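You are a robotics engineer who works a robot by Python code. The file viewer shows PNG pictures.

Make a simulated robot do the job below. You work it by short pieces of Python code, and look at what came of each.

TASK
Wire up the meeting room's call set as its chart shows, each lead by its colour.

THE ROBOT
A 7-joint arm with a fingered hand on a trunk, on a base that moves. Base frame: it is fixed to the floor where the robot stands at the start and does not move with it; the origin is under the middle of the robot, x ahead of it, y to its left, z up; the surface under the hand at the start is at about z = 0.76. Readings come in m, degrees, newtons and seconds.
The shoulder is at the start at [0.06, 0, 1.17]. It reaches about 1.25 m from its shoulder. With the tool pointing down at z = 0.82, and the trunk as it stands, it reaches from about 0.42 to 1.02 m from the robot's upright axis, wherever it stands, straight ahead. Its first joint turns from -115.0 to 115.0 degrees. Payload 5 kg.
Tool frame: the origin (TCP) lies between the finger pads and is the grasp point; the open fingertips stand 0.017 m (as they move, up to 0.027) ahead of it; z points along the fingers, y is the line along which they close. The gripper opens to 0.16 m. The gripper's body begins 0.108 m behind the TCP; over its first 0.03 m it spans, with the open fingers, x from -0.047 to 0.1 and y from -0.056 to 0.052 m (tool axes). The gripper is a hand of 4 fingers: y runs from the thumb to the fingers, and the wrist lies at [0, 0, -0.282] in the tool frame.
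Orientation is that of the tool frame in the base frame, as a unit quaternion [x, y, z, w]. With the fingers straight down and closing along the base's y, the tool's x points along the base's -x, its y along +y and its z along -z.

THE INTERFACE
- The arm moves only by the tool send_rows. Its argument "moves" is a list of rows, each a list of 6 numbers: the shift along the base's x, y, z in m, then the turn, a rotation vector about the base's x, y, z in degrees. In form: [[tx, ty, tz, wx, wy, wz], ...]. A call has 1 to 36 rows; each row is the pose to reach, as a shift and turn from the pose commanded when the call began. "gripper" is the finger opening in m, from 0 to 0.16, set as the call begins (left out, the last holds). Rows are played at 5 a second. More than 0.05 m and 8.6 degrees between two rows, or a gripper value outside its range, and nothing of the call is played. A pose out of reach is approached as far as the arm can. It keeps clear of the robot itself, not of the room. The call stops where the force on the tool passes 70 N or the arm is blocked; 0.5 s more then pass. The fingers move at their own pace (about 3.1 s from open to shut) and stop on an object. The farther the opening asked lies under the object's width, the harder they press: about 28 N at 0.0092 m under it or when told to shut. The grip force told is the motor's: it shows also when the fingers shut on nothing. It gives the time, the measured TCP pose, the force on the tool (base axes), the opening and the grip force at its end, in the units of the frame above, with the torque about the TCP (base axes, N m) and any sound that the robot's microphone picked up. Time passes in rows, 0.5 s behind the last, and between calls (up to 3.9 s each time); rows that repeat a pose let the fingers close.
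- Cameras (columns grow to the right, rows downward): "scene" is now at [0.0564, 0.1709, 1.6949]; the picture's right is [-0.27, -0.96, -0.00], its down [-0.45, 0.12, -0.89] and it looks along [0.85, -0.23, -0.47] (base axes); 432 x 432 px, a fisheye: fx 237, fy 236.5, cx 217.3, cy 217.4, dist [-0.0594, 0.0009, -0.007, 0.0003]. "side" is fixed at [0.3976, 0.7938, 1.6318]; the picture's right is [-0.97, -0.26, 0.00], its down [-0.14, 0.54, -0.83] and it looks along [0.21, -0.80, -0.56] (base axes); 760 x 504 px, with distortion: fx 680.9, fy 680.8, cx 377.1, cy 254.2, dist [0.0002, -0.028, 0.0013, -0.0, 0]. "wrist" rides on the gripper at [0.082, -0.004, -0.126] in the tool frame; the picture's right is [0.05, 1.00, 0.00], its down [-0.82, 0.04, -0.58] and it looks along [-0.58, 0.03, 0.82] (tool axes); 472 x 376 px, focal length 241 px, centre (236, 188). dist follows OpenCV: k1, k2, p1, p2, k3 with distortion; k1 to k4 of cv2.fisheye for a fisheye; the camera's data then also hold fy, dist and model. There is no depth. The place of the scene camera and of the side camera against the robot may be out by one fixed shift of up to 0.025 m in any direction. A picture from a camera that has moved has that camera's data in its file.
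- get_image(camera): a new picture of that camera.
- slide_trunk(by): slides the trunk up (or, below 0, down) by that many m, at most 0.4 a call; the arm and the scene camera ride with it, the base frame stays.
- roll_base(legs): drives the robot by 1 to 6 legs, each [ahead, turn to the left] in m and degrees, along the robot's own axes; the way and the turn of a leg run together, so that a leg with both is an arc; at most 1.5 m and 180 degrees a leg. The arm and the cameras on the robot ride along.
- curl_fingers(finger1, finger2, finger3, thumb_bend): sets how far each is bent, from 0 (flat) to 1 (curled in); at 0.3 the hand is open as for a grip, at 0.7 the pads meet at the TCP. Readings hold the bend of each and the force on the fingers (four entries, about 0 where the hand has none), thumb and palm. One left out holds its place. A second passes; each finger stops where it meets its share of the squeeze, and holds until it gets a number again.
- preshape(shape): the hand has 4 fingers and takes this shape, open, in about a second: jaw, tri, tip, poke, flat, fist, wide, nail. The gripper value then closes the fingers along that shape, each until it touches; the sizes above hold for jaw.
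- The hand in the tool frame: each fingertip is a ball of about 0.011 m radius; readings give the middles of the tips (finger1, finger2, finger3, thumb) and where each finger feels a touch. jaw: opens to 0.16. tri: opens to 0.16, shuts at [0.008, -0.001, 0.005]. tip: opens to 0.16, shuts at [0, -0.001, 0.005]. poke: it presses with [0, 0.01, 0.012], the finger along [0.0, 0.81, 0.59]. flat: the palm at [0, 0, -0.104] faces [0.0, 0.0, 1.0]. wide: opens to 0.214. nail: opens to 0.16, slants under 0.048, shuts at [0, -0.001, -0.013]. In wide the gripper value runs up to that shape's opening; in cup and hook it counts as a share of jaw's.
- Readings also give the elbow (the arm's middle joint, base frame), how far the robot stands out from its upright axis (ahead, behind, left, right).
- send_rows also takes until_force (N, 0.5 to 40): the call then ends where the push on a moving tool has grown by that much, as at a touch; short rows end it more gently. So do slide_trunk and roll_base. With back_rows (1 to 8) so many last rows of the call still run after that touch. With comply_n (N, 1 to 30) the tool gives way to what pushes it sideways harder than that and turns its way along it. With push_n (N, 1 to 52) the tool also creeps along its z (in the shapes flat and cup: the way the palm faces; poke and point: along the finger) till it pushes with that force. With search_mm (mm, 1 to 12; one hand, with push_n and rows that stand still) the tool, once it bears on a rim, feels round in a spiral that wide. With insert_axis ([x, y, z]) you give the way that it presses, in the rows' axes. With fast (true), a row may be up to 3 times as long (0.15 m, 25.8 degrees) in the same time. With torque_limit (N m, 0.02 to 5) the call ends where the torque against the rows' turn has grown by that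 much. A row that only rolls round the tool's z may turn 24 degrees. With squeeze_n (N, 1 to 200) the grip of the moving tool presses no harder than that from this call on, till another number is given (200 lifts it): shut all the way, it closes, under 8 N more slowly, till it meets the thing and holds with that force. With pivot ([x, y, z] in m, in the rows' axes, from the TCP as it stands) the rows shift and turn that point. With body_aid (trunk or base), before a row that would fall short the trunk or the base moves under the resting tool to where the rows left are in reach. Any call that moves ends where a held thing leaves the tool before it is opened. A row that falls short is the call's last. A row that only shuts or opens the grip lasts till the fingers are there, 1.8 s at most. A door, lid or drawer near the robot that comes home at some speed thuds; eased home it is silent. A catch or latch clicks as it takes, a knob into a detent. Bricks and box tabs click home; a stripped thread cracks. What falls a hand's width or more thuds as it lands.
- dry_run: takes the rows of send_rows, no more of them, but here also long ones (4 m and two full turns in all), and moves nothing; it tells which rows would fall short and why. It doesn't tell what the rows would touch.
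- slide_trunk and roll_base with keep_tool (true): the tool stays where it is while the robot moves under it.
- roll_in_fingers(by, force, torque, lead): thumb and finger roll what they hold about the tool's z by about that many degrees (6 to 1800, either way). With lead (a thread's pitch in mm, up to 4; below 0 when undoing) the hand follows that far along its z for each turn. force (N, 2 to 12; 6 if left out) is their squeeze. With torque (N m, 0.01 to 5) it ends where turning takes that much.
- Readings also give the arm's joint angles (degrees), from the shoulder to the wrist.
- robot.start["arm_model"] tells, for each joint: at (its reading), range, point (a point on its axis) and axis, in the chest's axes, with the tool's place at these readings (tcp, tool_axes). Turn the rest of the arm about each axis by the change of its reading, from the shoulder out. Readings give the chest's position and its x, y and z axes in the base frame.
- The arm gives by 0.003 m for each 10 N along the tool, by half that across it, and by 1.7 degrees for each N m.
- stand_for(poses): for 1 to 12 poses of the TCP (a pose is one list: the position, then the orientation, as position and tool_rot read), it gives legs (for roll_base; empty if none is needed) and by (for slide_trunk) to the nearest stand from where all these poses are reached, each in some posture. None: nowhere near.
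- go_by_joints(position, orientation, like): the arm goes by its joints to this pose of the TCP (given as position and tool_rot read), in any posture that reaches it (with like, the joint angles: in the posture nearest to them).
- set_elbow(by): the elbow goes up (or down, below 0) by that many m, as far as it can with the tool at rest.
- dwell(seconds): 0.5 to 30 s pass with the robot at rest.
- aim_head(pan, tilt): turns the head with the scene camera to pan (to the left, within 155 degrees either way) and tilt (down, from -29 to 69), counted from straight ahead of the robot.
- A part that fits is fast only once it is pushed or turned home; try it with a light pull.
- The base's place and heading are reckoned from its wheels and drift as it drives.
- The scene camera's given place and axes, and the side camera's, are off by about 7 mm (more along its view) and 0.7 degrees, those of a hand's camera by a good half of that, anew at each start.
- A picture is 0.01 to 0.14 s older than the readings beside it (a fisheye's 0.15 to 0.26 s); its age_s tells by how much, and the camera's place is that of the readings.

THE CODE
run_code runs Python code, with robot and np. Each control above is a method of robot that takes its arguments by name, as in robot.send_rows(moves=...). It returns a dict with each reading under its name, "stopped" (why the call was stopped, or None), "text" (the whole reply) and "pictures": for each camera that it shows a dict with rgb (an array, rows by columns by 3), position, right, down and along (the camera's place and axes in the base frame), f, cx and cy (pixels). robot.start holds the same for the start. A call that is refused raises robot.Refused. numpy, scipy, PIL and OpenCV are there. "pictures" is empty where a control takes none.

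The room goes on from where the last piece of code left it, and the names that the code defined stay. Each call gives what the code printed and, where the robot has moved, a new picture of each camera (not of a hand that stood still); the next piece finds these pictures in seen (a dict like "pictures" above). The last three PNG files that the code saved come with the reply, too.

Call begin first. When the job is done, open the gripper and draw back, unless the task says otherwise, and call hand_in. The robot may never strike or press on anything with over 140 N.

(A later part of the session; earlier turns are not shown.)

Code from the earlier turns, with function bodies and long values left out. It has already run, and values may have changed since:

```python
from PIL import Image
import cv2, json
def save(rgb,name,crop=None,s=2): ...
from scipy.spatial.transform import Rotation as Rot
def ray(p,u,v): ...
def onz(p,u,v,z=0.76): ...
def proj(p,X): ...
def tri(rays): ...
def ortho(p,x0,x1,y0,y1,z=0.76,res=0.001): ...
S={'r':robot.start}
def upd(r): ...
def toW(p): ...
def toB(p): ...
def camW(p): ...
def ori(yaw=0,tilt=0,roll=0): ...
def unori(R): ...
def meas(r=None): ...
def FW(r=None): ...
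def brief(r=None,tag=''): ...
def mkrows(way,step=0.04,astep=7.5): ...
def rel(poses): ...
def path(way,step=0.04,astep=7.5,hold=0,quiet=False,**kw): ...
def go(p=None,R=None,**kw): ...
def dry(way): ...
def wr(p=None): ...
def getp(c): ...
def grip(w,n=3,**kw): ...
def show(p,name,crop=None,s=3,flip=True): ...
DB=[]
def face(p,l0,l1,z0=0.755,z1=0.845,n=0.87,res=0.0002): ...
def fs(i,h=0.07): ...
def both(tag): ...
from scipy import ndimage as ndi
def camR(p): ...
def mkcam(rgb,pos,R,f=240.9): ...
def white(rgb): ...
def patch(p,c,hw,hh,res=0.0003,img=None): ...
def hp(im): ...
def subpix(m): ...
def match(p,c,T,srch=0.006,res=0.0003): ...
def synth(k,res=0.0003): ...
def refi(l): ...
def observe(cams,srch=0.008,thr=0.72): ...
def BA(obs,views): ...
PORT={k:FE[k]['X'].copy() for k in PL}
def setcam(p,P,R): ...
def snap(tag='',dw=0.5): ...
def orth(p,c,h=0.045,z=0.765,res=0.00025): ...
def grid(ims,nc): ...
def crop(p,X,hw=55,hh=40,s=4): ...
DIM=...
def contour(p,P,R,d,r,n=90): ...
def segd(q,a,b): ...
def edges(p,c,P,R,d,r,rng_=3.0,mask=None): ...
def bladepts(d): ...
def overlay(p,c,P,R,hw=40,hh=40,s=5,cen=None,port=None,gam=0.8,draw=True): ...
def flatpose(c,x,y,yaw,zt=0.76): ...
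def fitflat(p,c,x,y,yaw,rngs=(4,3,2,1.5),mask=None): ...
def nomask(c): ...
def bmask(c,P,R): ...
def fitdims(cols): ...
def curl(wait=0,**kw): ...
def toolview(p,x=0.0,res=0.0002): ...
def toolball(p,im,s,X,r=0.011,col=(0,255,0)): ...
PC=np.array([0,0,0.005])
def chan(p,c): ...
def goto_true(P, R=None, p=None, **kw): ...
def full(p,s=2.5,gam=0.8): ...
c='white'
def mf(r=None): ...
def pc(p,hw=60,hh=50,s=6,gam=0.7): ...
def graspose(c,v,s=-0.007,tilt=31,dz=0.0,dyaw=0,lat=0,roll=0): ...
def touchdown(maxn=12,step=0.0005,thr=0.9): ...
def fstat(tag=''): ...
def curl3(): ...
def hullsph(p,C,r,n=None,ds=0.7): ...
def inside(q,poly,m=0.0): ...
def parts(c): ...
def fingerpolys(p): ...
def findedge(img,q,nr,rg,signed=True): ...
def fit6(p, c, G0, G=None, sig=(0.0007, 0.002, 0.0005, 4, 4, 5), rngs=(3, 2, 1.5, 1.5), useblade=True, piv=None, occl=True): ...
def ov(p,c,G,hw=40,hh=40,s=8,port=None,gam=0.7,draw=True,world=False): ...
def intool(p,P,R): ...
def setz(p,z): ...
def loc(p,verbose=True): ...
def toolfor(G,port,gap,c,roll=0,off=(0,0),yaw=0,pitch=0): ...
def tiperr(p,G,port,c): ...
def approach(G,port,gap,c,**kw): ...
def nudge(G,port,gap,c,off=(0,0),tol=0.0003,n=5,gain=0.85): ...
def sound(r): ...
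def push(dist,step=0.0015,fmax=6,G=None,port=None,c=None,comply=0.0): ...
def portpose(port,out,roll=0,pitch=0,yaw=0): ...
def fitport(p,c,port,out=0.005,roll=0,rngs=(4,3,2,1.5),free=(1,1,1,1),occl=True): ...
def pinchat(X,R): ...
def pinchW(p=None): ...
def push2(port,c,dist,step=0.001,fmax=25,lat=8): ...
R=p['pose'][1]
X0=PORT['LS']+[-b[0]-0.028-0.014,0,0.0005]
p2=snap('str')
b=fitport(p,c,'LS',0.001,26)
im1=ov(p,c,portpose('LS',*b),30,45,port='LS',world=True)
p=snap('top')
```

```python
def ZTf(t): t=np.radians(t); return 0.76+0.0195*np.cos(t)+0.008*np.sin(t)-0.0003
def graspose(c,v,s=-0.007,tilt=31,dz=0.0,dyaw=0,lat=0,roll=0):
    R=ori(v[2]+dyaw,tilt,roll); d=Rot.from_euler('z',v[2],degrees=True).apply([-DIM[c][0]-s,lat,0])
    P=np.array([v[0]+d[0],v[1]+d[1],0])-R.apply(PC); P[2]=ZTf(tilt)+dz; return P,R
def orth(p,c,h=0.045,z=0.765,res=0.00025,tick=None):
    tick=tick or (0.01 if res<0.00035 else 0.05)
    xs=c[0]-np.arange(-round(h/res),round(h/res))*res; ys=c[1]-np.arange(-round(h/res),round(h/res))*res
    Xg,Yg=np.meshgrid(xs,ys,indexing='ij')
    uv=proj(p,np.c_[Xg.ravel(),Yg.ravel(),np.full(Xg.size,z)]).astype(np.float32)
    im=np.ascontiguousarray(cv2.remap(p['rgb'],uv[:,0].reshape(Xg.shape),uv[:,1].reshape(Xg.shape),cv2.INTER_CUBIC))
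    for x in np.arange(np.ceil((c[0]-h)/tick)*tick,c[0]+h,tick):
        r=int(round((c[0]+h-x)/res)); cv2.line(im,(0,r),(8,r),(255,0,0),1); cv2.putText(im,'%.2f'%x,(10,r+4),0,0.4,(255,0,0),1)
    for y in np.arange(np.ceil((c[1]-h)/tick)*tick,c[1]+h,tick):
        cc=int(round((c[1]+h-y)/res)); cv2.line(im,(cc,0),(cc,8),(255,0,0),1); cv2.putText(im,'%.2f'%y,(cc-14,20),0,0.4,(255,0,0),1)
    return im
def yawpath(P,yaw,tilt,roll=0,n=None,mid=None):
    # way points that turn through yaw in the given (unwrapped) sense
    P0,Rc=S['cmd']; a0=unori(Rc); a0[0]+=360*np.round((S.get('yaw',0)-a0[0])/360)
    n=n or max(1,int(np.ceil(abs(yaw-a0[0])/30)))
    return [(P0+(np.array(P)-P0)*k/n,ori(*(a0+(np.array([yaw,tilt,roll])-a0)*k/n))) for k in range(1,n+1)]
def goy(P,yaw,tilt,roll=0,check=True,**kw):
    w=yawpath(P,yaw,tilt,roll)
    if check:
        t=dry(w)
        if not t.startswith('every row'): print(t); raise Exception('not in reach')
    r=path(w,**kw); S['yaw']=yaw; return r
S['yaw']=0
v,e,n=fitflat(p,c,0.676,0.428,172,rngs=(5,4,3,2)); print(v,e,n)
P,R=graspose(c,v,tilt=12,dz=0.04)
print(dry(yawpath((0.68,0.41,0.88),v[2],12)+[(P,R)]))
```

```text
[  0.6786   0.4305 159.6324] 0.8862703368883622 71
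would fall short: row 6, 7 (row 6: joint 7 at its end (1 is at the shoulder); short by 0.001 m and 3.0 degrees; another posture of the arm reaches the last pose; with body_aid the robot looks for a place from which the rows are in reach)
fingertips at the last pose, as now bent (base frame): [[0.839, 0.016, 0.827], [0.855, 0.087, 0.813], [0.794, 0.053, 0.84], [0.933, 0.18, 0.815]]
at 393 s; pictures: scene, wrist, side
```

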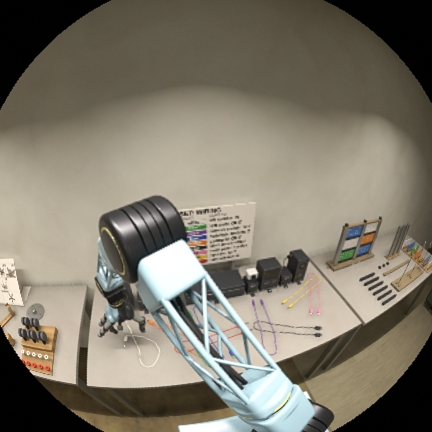

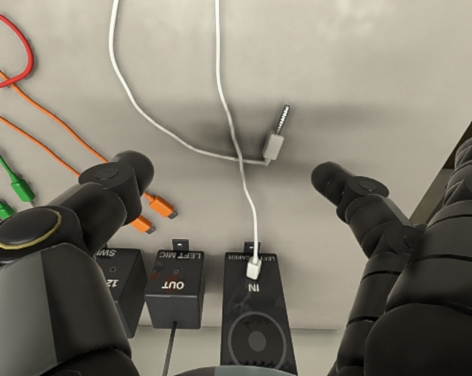

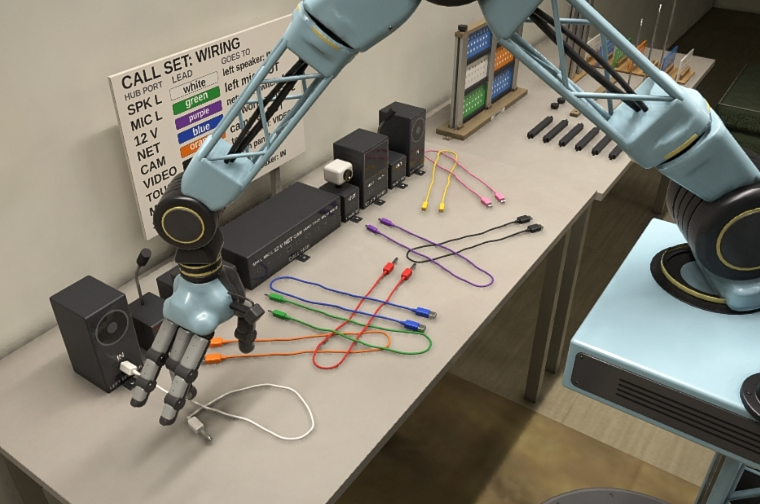

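```python
grip(0.028,6)
v=np.array([0.676,0.428,172-360.])
goy((0.66,0.41,0.88),v[2],10)
P,R=graspose(c,v,tilt=12,dz=0.03); go(P,R,step=0.02)
p=snap('pre'); v,e,n=fitflat(p,c,*v,rngs=(6,4,3,2,1.5)); print(v,e,n)
Image.fromarray(ov(p,c,flatpose(c,*v),70,60,6,world=True)).save('a.png')
```

```text
would fall short: row 7 (row 7: joint 7 at its end (1 is at the shoulder); short by 0.002 m and 12.0 degrees; another posture of the arm reaches the last pose; with body_aid the robot looks for a place from which the rows are in reach)
fingertips at the last pose, as now bent (base frame): [[0.824, 0.008, 0.887], [0.841, 0.112, 0.873], [0.771, 0.034, 0.899], [0.865, 0.157, 0.874]]
Traceback (most recent call last):
  File "code37", line 4, in <module>
    goy((0.66,0.41,0.88),v[2],10)
    ~~~^^^^^^^^^^^^^^^^^^^^^^^^^^
  File "code36", line 26, in goy
    if not t.startswith('every row'): print(t); raise Exception('not in reach')
                                                ^^^^^^^^^^^^^^^^^^^^^^^^^^^^^^^
Exception: not in reach
at 396 s; pictures: scene, wrist, side
```

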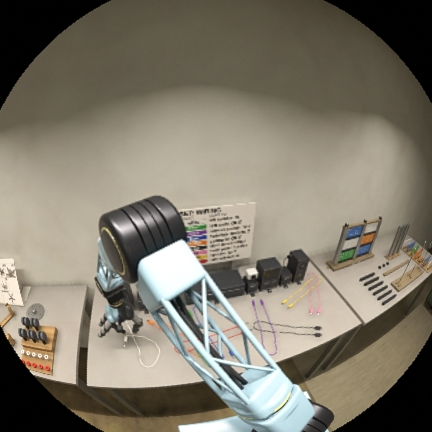

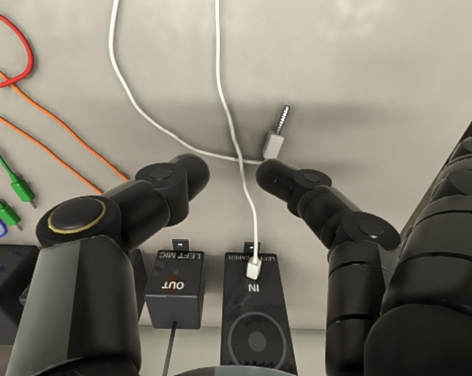

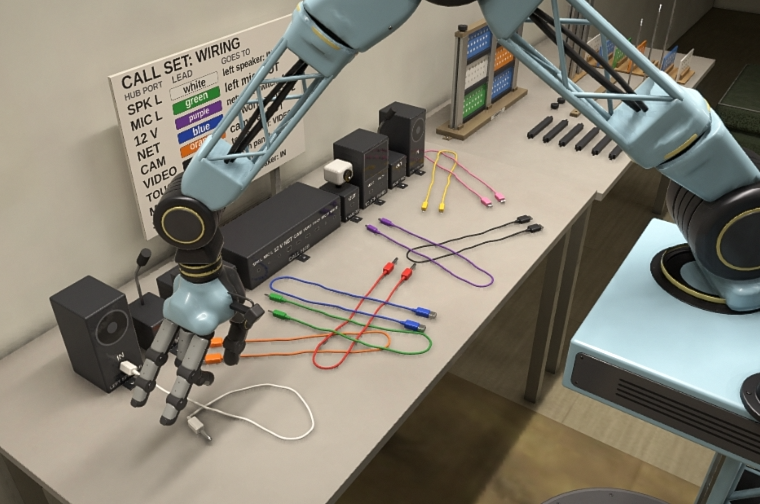

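```python
def wrap(a): return (a+180)%360-180
def pre(c,v,tilt=31,s=-0.007,dyaw=0,yaw=None,high=0.87,rngs=(6,4,3,2,1.5),open_=0.012):
    v=np.array(v,float)
    if yaw is not None: v[2]+=360*np.round((yaw-(v[2]+dyaw))/360)
    P,R=graspose(c,v,s,tilt,0.03,dyaw)
    if np.linalg.norm(P[:2]-S['cmd'][0][:2])>0.02 or (R*S['cmd'][1].inv()).magnitude()>0.25:
        if S['cmd'][0][2]<high-0.005: go(np.r_[S['cmd'][0][:2],high],step=0.02,quiet=True)
        goy(np.r_[P[:2],high],v[2]+dyaw,tilt,quiet=True,gripper=DIM[c][1]+open_)
    else: grip(DIM[c][1]+open_,2)
    go(P,R,step=0.02,hold=1,quiet=True); S['yaw']=v[2]+dyaw
    p=snap('pre'); v2,e,n=fitflat(p,c,*v,rngs=rngs); print('pre',v2,round(e,2),n,'w',p['w'])
    S['pre']=dict(c=c,v=v2,tilt=tilt,s=s,dyaw=dyaw,p=p)
    return ov(p,c,flatpose(c,*v2),75,60,5,world=True)
def take(lift=0.03,g=None,lat=0.0):
    d=S['pre']; c,v,tilt,s,dyaw,p=[d[k] for k in('c','v','tilt','s','dyaw','p')]
    P,R=graspose(c,v,s,tilt,0.012,dyaw,lat); goto_true(P,R,step=0.008,hold=1,p=p,quiet=True)
    p=snap('pre2'); v,e,n=fitflat(p,c,*v,rngs=(3,2,1.5)); print('pre2',v,round(e,2),n)
    P,R=graspose(c,v,s,tilt,0.0015,dyaw,lat); goto_true(P,None,step=0.004,hold=3,p=p,quiet=True)
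    if mf()[2]>3: print('early contact',mf(),S['r'].get('touch')); raise Exception('early contact')
    f=touchdown(10)
    zc=meas()[0][2]
    if zc>ZTf(tilt)+0.0022: print('stands high',zc); raise Exception('stands high')
    if f[2]>1.5: go(S['cmd'][0]+[0,0,0.0004],hold=1,quiet=True)
    pa=snap('down'); setz(pa,ZTf(tilt)); va,e,n=fitflat(pa,c,*v,rngs=(3,2,1.5)); G0=intool(pa,*flatpose(c,*va))
    print('down',va,round(e,2),n,'pinch in plug frame',(G0[1].inv().apply(PC-G0[0])*1000).round(1))
    grip(max(0,DIM[c][1]-0.011) if g is None else g,2); fstat('closed')
    r=go(S['cmd'][0]+[0,0,lift],step=0.005,hold=1,quiet=True); fstat('lift')
    p1=snap('lift'); G=fit6(p1,c,G0)
    S['hold']=dict(c=c,G0=G0,G=G)
    return np.hstack([ov(pa,c,G0,35,40,7),ov(p1,c,G,35,40,7)])
def place(x,y,yaw,high=0.83,w=None):
    h=S['hold']; c,G=h['c'],h['G0']
    Pp,Rp=flatpose(c,x,y,yaw); R=Rp*G[1].inv(); P=Pp-R.apply(G[0]); a=unori(R)
    cur=(S['cmd'][1]*G[1]).as_euler('ZYX',degrees=True)[0]; ty=S['yaw']+wrap(yaw-cur) if w is None else w
    ty=a[0]+360*np.round((ty-a[0])/360)
    go(np.r_[S['cmd'][0][:2],max(high,S['cmd'][0][2])],step=0.01,quiet=True)
    goy(np.r_[P[:2],high],ty,a[1],a[2],step=0.015,astep=5,quiet=True)
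    go(P+[0,0,0.004],R,step=0.008,hold=3,quiet=True); touchdown(12,0.0007)
    grip(DIM[c][1]+0.012,2); go(S['cmd'][0]+[0,0,0.035],step=0.008,quiet=True)
im=pre(c,[0.676,0.428,172],tilt=10,s=-0.016,dyaw=-180,yaw=0)
Image.fromarray(im).save('a.png')
```

```text
pre [  0.6736   0.4287 168.4782] 0.28 68 w 0.0279
at 399 s; pictures: scene, wrist, side, a.png
```

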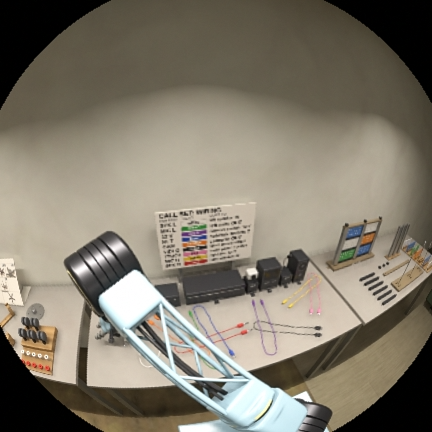

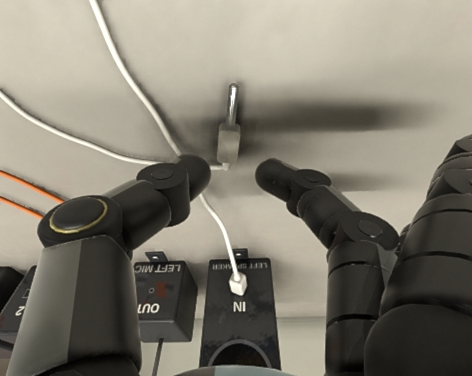

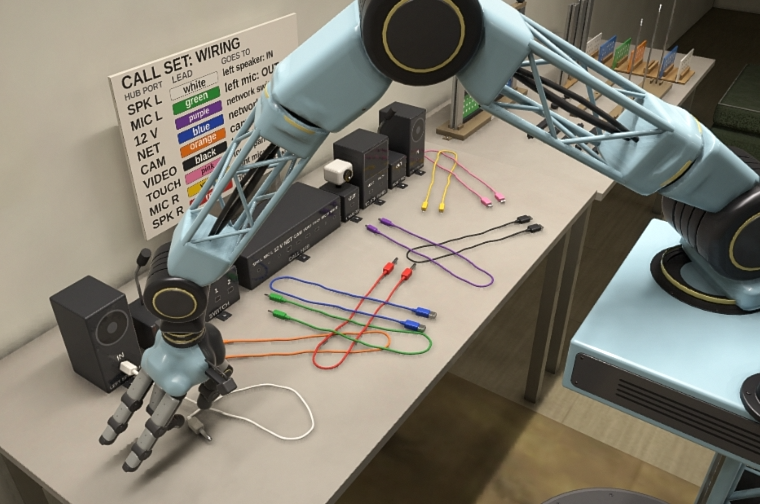

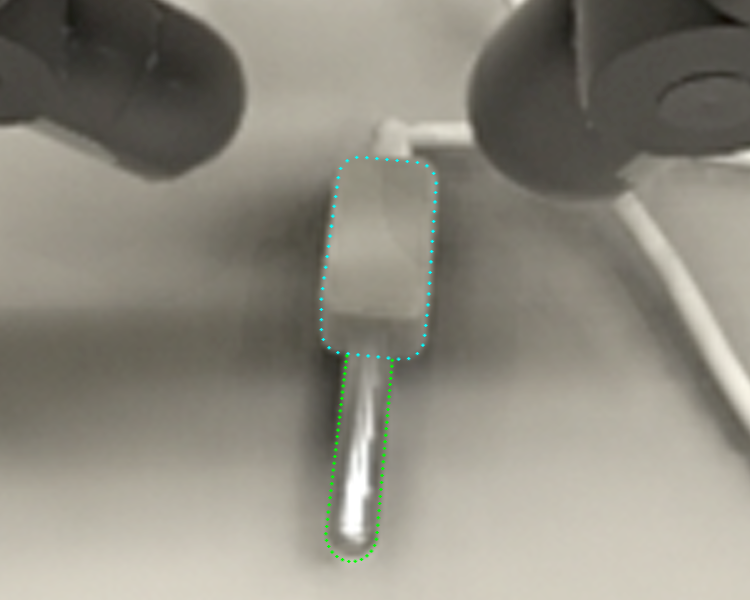

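```python
im1=take(0.02)
place(0.712,0.485,72,high=0.805)
im2=pre(c,[0.712,0.485,72],tilt=31,s=-0.007,yaw=72)
Image.fromarray(im1).save('a.png'); Image.fromarray(im2).save('b.png')
```

```text
pre2 [  0.6732   0.4271 168.9841] 0.38 72
touchdown 4 [0.6844 0.4254 0.7798] [-0.41 -0.69  3.07] [0.0, 0.0, 0.1, 0.0, 3.0, 0.0] [None, None, None, [0.0082, -0.0291, 0.0188]]
down [  0.6737   0.4281 168.8352] 0.27 67 pinch in plug frame [-11.    0.5   8. ]
closed bend [0.16, 0.68, 0.16, 0.67] ff [0.0, 10.2, 0.0, 0.0, 10.9, 0.1] tips [0.0007, 0.0154, 0.0055] [-0.0007, -0.0182, 0.004] touch [None, [0.0003, 0.0078, 0.0056], None, [0.0011, -0.0088, 0.0055]] F [-0.1 -0.7  2.5]
lift bend [0.22, 0.68, 0.22, 0.67] ff [0.0, 9.0, 0.1, 0.0, 8.9, 0.0] tips [0.0007, 0.0154, 0.0055] [-0.0007, -0.0182, 0.004] touch [None, [-0.0004, 0.0071, 0.0063], None, [0.0006, -0.0073, 0.0044]] F [ 0.8 -0.5 -0.1]
fit6 d(mm) [0.04 0.63 1.04] rot(r,p,y) [ 1.  -3.5  0.7] res 0.17 n 40 109
touchdown 4 [0.7058 0.4788 0.7792] [0.08 0.68 2.28] [0.3, 18.4, 0.0, 0.1, 20.0, 0.1] [None, [0.0004, 0.0069, 0.0056], None, [0.0012, -0.0084, 0.0056]]
pre [ 0.7091  0.4863 81.4746] 0.87 38 w 0.0256
at 436 s; pictures: scene, wrist, side, a.png, b.png
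```

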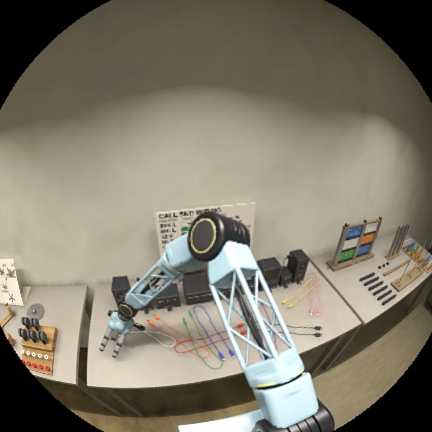

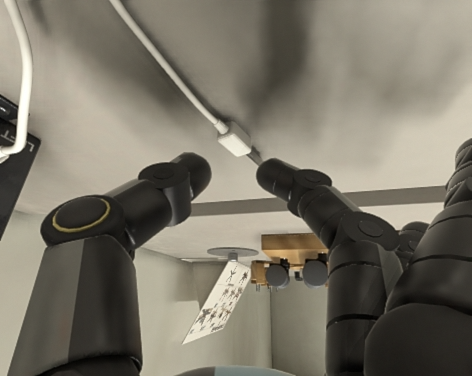

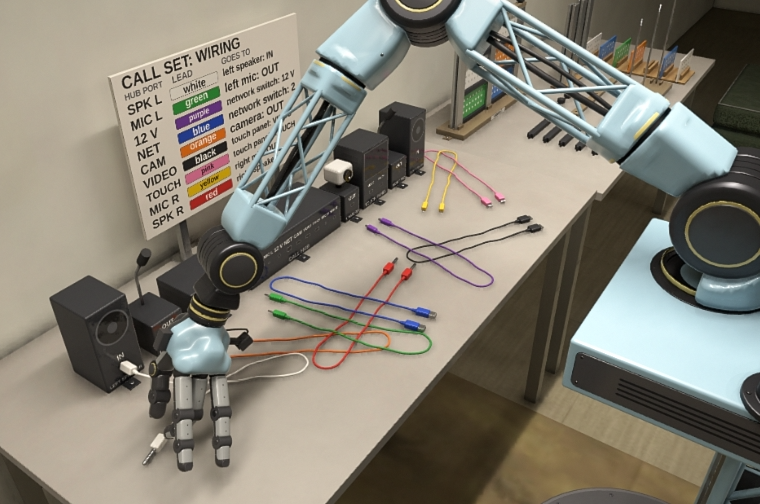

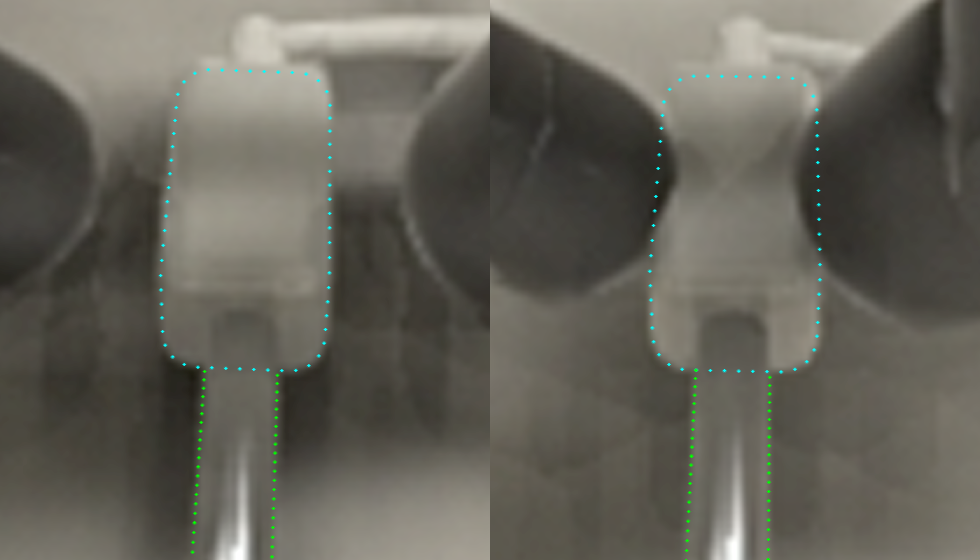

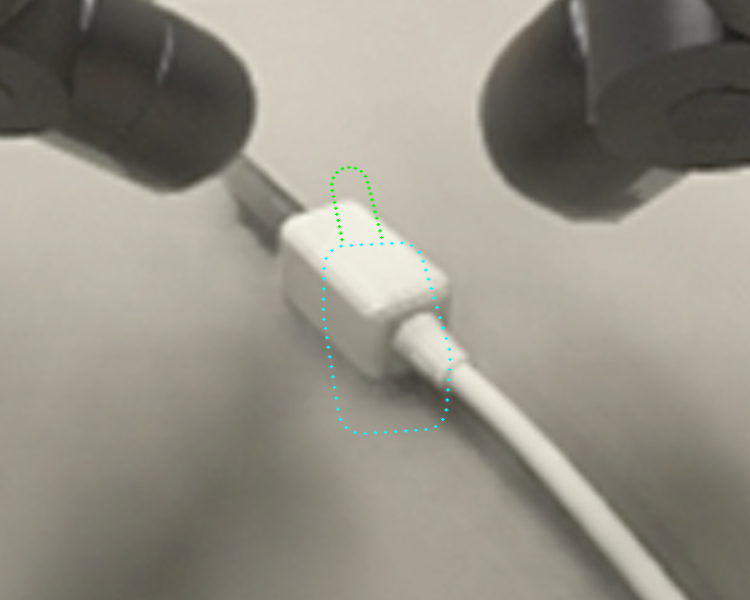

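```python
def search(p,c,v,dxy=0.012,dyaw=45,nx=13,ny=13,nyaw=19):
    img=cv2.GaussianBlur(chan(p,c),(0,0),1.0); gy,gx=np.gradient(img); best=[]
    body,blade,rl=parts(c)
    for a in np.linspace(-dyaw,dyaw,nyaw):
        P,R=flatpose(c,v[0],v[1],v[2]+a); q,nr,X3=hullsph(p,P+R.apply(body[0]),body[1],40)
        D=np.array([[dx,dy,0] for dx in np.linspace(-dxy,dxy,nx) for dy in np.linspace(-dxy,dxy,ny)])
        uv=proj(p,(X3[None]+D[:,None]).reshape(-1,3)); co=[uv[:,1],uv[:,0]]
        g=-(ndi.map_coordinates(gx,co,order=1).reshape(len(D),-1)*nr[:,0]+ndi.map_coordinates(gy,co,order=1).reshape(len(D),-1)*nr[:,1])
        if c=='white': g=abs(g)
        sc=np.clip(g,-4,4 if c=='white' else 10).mean(1); k=sc.argmax(); best.append((sc[k],v[0]+D[k,0],v[1]+D[k,1],v[2]+a))
    b=max(best); return np.array(b[1:])
def find(p,c,v,dxy=0.012,dyaw=45):
    v=search(p,c,v,dxy,dyaw,17,17,19); v=search(p,c,v,0.002,6,5,5,7); v,e,n=fitflat(p,c,*v,rngs=(2,1.5,1.5)); return v,e,n
_fitflat=fitflat
def pre(c,v,tilt=31,s=-0.007,dyaw=0,yaw=None,high=0.87,open_=0.012,dxy=0.008,da=20):
    v=np.array(v,float)
    if yaw is not None: v[2]+=360*np.round((yaw-(v[2]+dyaw))/360)
    P,R=graspose(c,v,s,tilt,0.03,dyaw)
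    if np.linalg.norm(P[:2]-S['cmd'][0][:2])>0.02 or (R*S['cmd'][1].inv()).magnitude()>0.25:
        if S['cmd'][0][2]<high-0.005: go(np.r_[S['cmd'][0][:2],high],step=0.02,quiet=True)
        goy(np.r_[P[:2],high],v[2]+dyaw,tilt,quiet=True,gripper=DIM[c][1]+open_)
    else: grip(DIM[c][1]+open_,2)
    go(P,R,step=0.02,hold=1,quiet=True); S['yaw']=v[2]+dyaw
    p=snap('pre'); v2,e,n=find(p,c,v,dxy,da); print('pre',v2,round(e,2),n,'w',p['w'])
    S['pre']=dict(c=c,v=v2,tilt=tilt,s=s,dyaw=dyaw,p=p)
    return ov(p,c,flatpose(c,*v2),75,60,5,world=True)
v,e,n=find(DB[-1],c,[0.703,0.488,105]); print(v,e,n)
im=pre(c,v,tilt=31,s=-0.007,yaw=100,high=0.84)
Image.fromarray(im).save('a.png')
```

```text
[  0.703    0.4978 107.667 ] 0.06581366693355886 65
pre [  0.7039   0.4987 107.1218] 0.32 50 w 0.0256
at 440 s; pictures: scene, wrist, side, a.png
```

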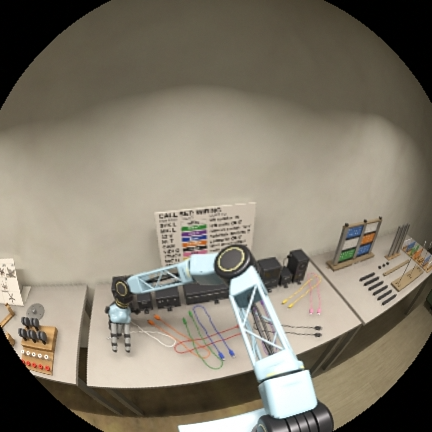

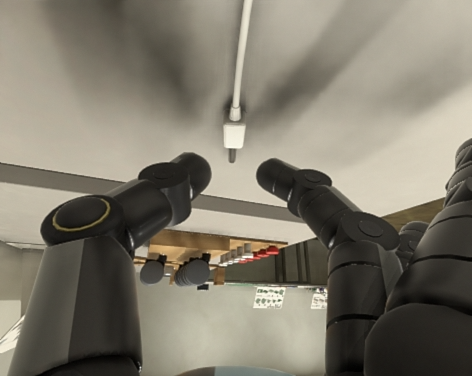

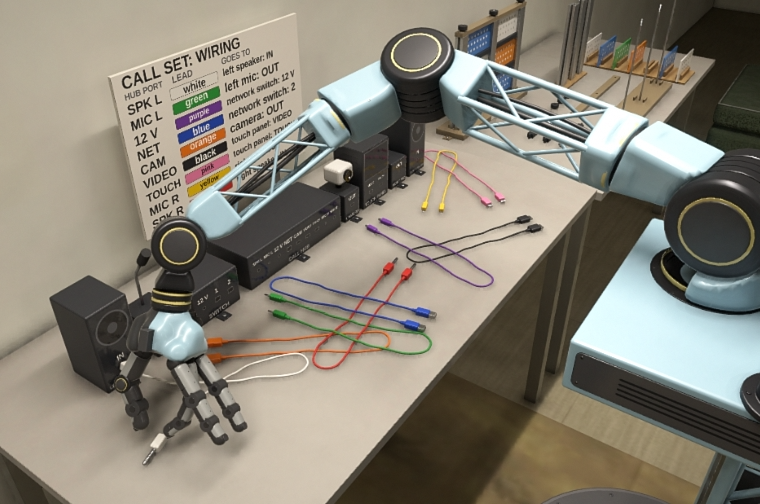

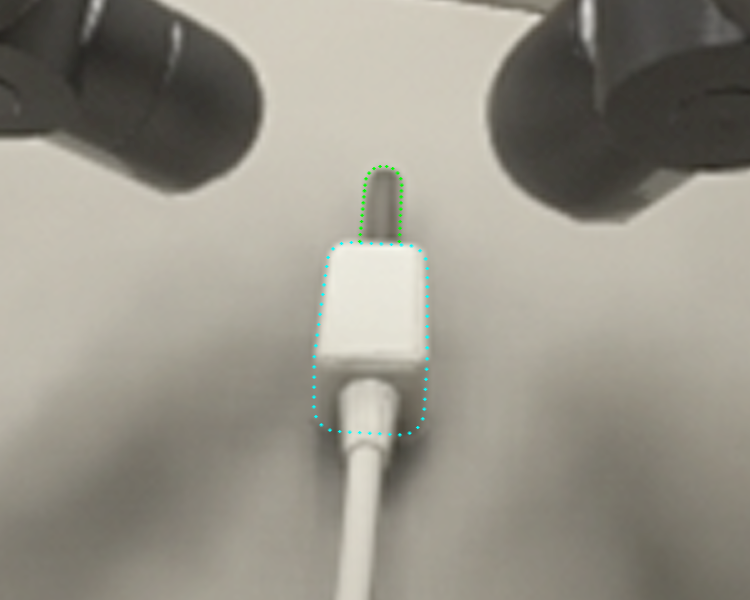

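```python
WHITE2=S['pre']['v'].copy()
im=pre('orange',[0.7907,0.3052,42.7],tilt=20,s=-0.011,yaw=40,open_=0.008)
Image.fromarray(im).save('a.png')
```

```text
pre [ 0.7886  0.3062 43.0573] 0.13 80 w 0.0231
at 445 s; pictures: scene, wrist, side, a.png
```

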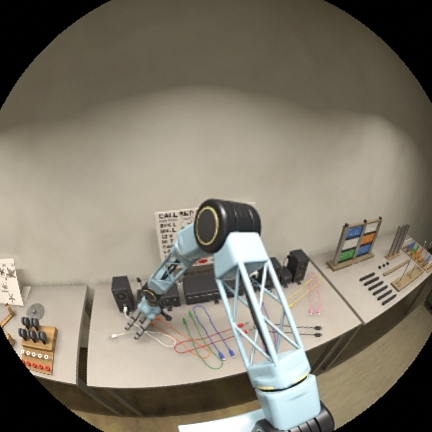

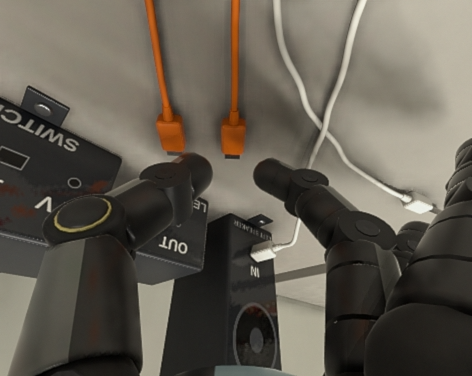

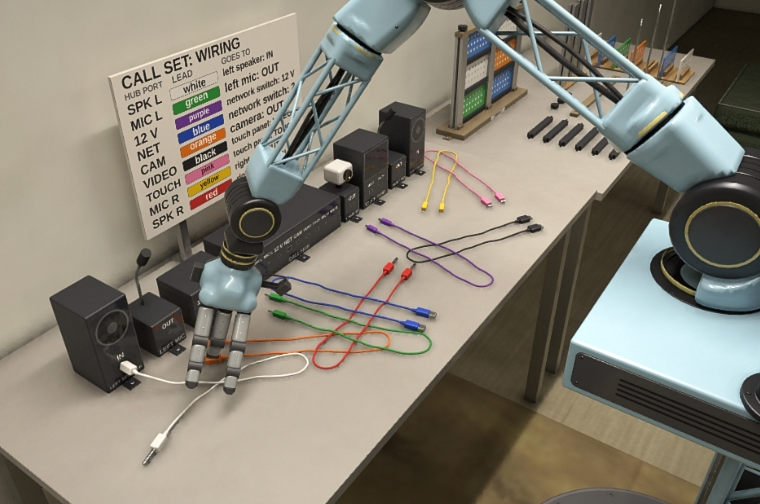

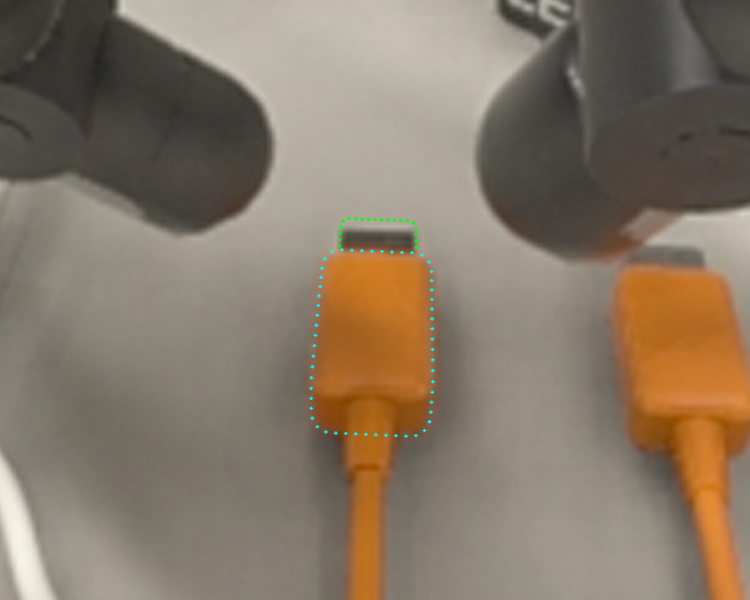

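```python
im=take(0.03,lat=0.001); Image.fromarray(im).save('a.png')
```

```text
pre2 [ 0.7894  0.3067 43.0806] 0.14 80
touchdown 7 [0.7774 0.2955 0.7803] [ 0.   -0.57  2.43] [0.0, 1.0, 0.0, 0.1, 0.2, 0.0] [None, [0.0062, 0.0203, 0.0188], None, None]
down [ 0.7905  0.3066 42.7707] 0.15 80 pinch in plug frame [-16.2   0.8  10.1]
closed bend [0.02, 0.67, 0.02, 0.66] ff [0.1, 1.3, 0.0, 0.0, 4.2, 0.1] tips [-0.0002, 0.0158, 0.0067] [-0.0007, -0.0209, 0.0038] touch [None, [0.0007, 0.0069, 0.0088], None, [0.0048, -0.0184, 0.0155]] F [-0.1 -0.1  2.5]
 t 460.1 stop stopped in row 6: the held thing left the tool; the commanded pose is now the measured one p [0.7767 0.2949 0.7988] ytr [42.9 19.8 -0.2] F [-0.9  0.1 -0.2] M [ 0.   -0.01  0.01] w 0.0052 gf 0.2
lift bend [0.04, 0.69, 0.02, 0.69] ff [0.1, 0.1, 0.0, 0.0, 0.0, 0.0] tips [-0.001, 0.0124, 0.0056] [0.0, -0.015, 0.0042] touch None F [-0.9  0.1 -0.2]
fit6 d(mm) [ 0.23 -2.53 -0.08] rot(r,p,y) [-3.1 -2.   7.6] res 0.24 n 21 0
at 461 s; pictures: scene, wrist, side, a.png
```

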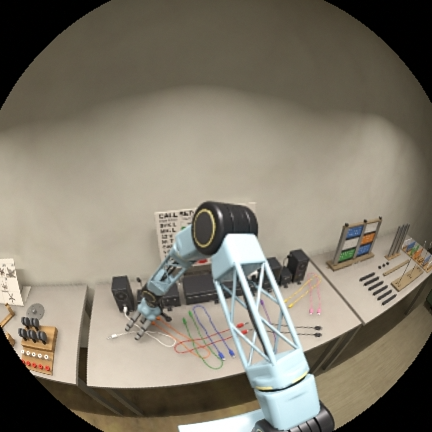

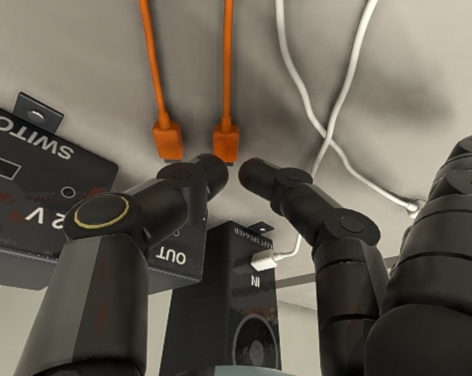

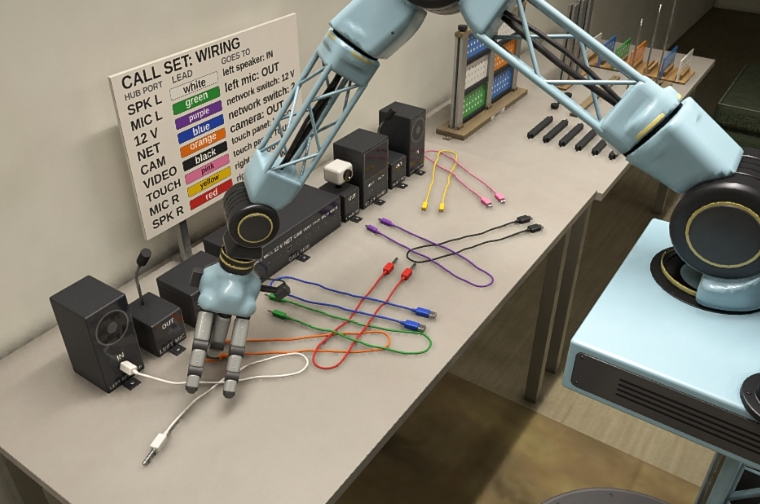

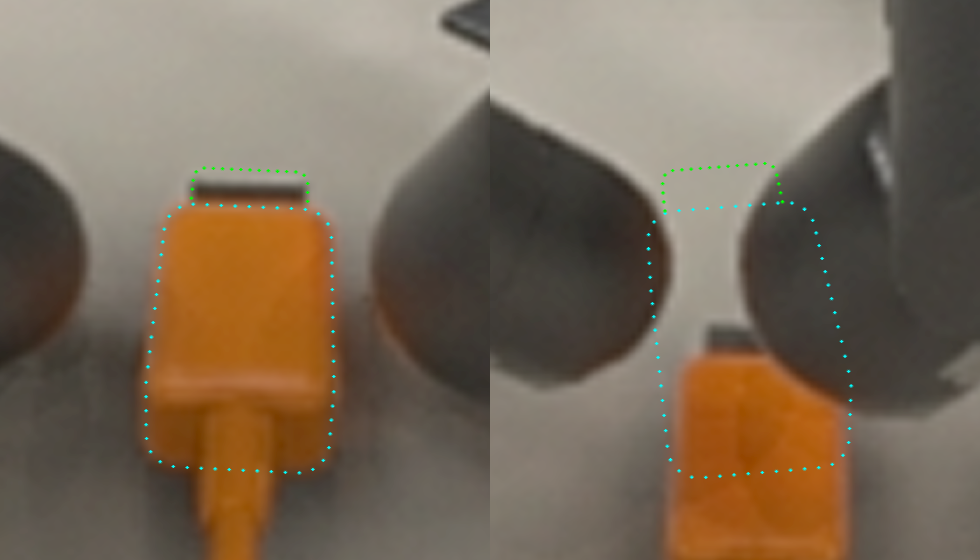

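```python
def down(lat=0.0,back=0.0004):
    d=S['pre']; c,v,tilt,s,dyaw,p=[d[k] for k in('c','v','tilt','s','dyaw','p')]
    P,R=graspose(c,v,s,tilt,0.012,dyaw,lat); goto_true(P,R,step=0.008,hold=1,p=p,quiet=True)
    p=snap('pre2'); v,e,n=fitflat(p,c,*v,rngs=(3,2,1.5)); print('pre2',v,round(e,2),n)
    P,R=graspose(c,v,s,tilt,0.0015,dyaw,lat); goto_true(P,None,step=0.004,hold=3,p=p,quiet=True)
    if mf()[2]>3: print('early contact',mf(),S['r'].get('touch')); raise Exception('early contact')
    f=touchdown(10)
    zc=meas()[0][2]
    if zc>ZTf(tilt)+0.0022: print('stands high',zc); raise Exception('stands high')
    if f[2]>1.5 and back: go(S['cmd'][0]+[0,0,back],hold=1,quiet=True)
    pa=snap('down'); setz(pa,ZTf(tilt)); va,e,n=fitflat(pa,c,*v,rngs=(3,2,1.5)); G0=intool(pa,*flatpose(c,*va))
    print('down',va,round(e,2),n,'pinch in plug frame',(G0[1].inv().apply(PC-G0[0])*1000).round(1))
    S['hold']=dict(c=c,G0=G0,G=G0,pa=pa)
im=pre('orange',[0.7907,0.3052,42.7],tilt=20,s=-0.011,yaw=40,open_=0.009)
down()
grip(0.0,1); fstat()
for k in range(3): upd(robot.dwell(seconds=0.7)); fstat()
p0=snap('closed')
Image.fromarray(np.hstack([pc(S['hold']['pa']),pc(p0)])).save('a.png')
```

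```text
pre [ 0.7931  0.3024 43.1234] 0.11 80 w 0.0254
pre2 [ 0.7926  0.303  43.1275] 0.09 80
touchdown 4 [0.7796 0.2896 0.7811] [-0.12 -0.23  1.45] [0.0, 0.0, 0.1, 0.1, 1.7, 0.0] [None, None, None, [0.0081, -0.0288, 0.019]]
down [ 0.793   0.3034 42.8185] 0.09 80 pinch in plug frame [-17.2  -1.2  10.1]
 bend [0.13, 0.69, 0.12, 0.67] ff [0.0, 17.4, 0.0, 0.0, 17.6, 0.0] tips [0.0002, 0.0141, 0.0051] [-0.0007, -0.0176, 0.0024] touch [None, [0.001, 0.0068, 0.0077], None, [0.0019, -0.0106, 0.0079]] F [ 0.4 -0.2  2. ]
 bend [0.12, 0.68, 0.12, 0.66] ff [0.0, 4.4, 0.0, 0.1, 4.6, 0.0] tips [-0.0006, 0.0153, 0.0063] [0.0, -0.0175, 0.0027] touch [None, [0.0011, 0.0077, 0.0088], None, [0.0021, -0.0091, 0.0092]] F [-0.1 -0.1  3.2]
 bend [0.09, 0.68, 0.09, 0.67] ff [0.1, 4.3, 0.0, 0.0, 4.6, 0.0] tips [-0.0006, 0.0153, 0.0063] [0.0, -0.0175, 0.0027] touch [None, [0.0006, 0.0089, 0.0086], None, [0.0019, -0.0095, 0.0088]] F [-0.1 -0.1  3. ]
 bend [0.09, 0.68, 0.09, 0.67] ff [0.0, 4.2, 0.0, 0.0, 4.5, 0.0] tips [-0.0006, 0.0153, 0.0063] [0.0, -0.0175, 0.0027] touch [None, [0.0012, 0.0084, 0.0085], None, [0.0022, -0.0095, 0.0092]] F [0.  0.2 3.2]
at 476 s; pictures: scene, wrist, side, a.png
```

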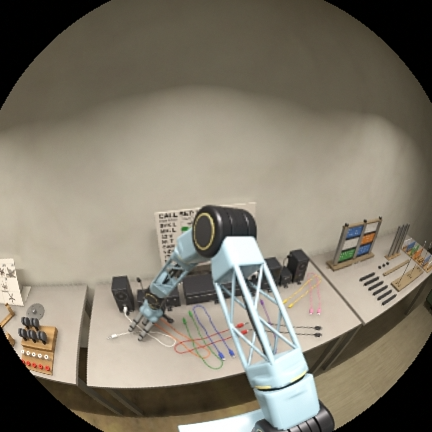

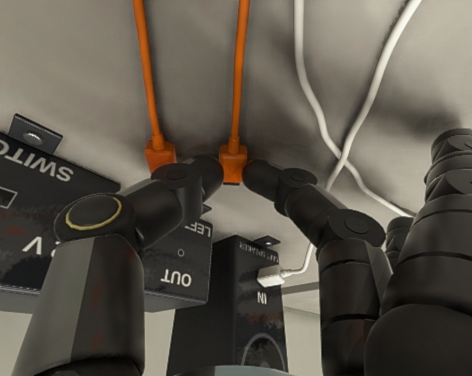

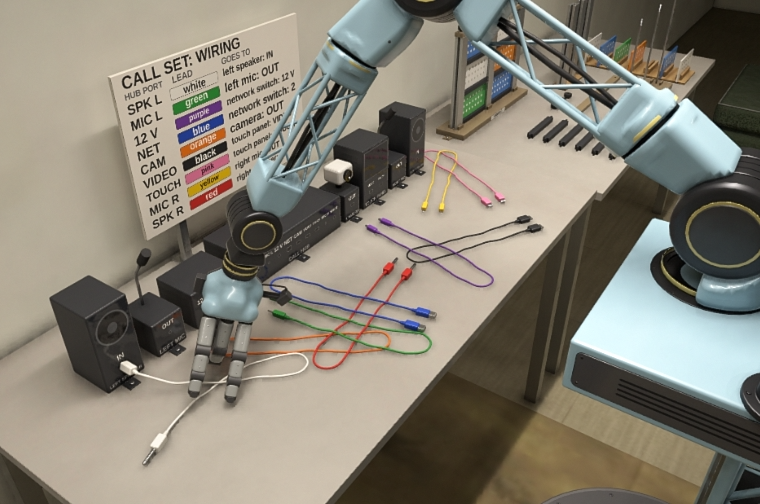

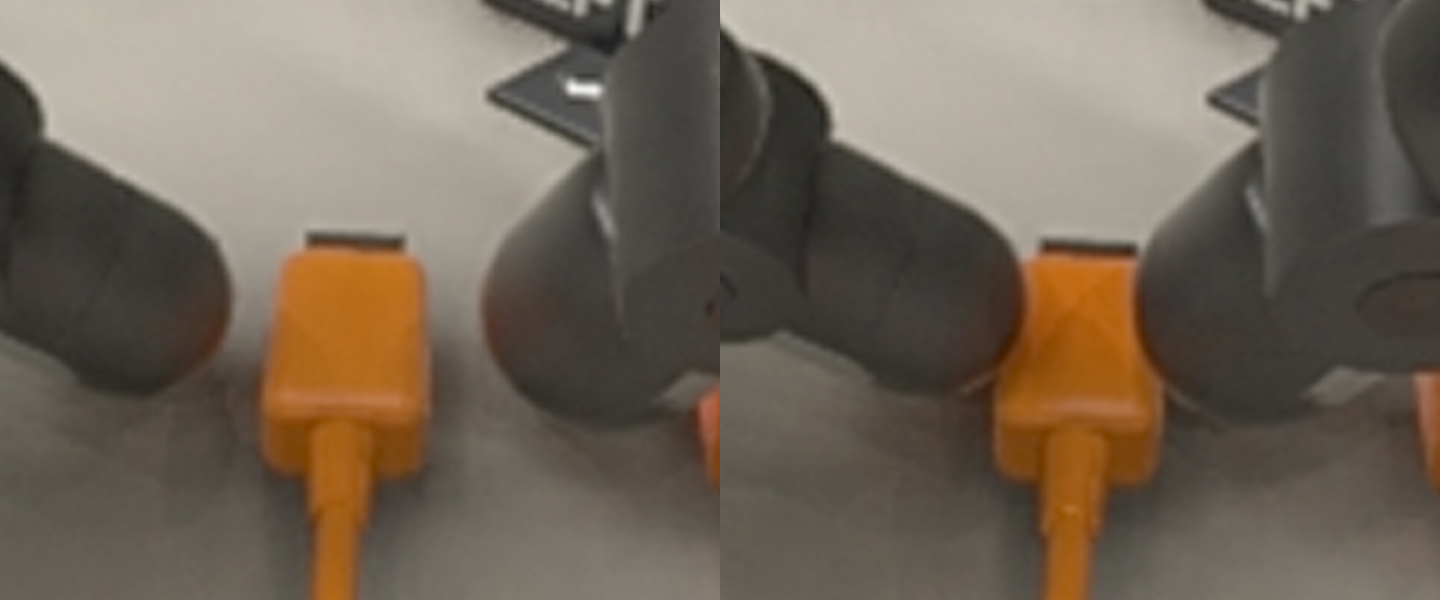

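```python
c='orange'; G0=S['hold']['G0']
r=go(S['cmd'][0]+[0,0,0.015],step=0.003,hold=1); fstat('lift')
p1=snap('lift'); G=fit6(p1,c,G0)
upd(robot.dwell(seconds=8)); fstat('8s')
p2=snap('lift'); G2=fit6(p2,c,G0,G)
Image.fromarray(np.hstack([ov(p1,c,G,35,40,7),ov(p2,c,G2,35,40,7)])).save('a.png')
```

```text
t 477.0 stop stopped in row 5: the held thing left the tool; the commanded pose is now the measured one p [0.7802 0.289  0.7913] ytr [42.8 20.1  0.1] F [-0.6 -0.1 -0.2] M [0.03 0.02 0.01] w 0.0 gf 7.0
lift bend [0.02, 0.7, 0.01, 0.7] ff [0.1, 0.0, 0.0, 0.0, 0.0, 0.0] tips [0.0004, 0.0102, 0.0067] [-0.0003, -0.0127, 0.0043] touch None F [-0.6 -0.1 -0.2]
fit6 d(mm) [-0.  0. -0.] rot(r,p,y) [-0.  0.  0.] res 1.5 n 0 2
8s bend [0.27, 0.71, 0.27, 0.7] ff [0.0, 0.1, 0.0, 0.0, 0.0, 0.0] tips [0.0001, 0.007, 0.0067] [-0.0005, -0.0111, 0.0043] touch None F [-0.1  0.   0. ]
fit6 d(mm) [-0. -0. -0.] rot(r,p,y) [-0.  0.  0.] res 1.5 n 0 2
at 486 s; pictures: scene, wrist, side, a.png
```

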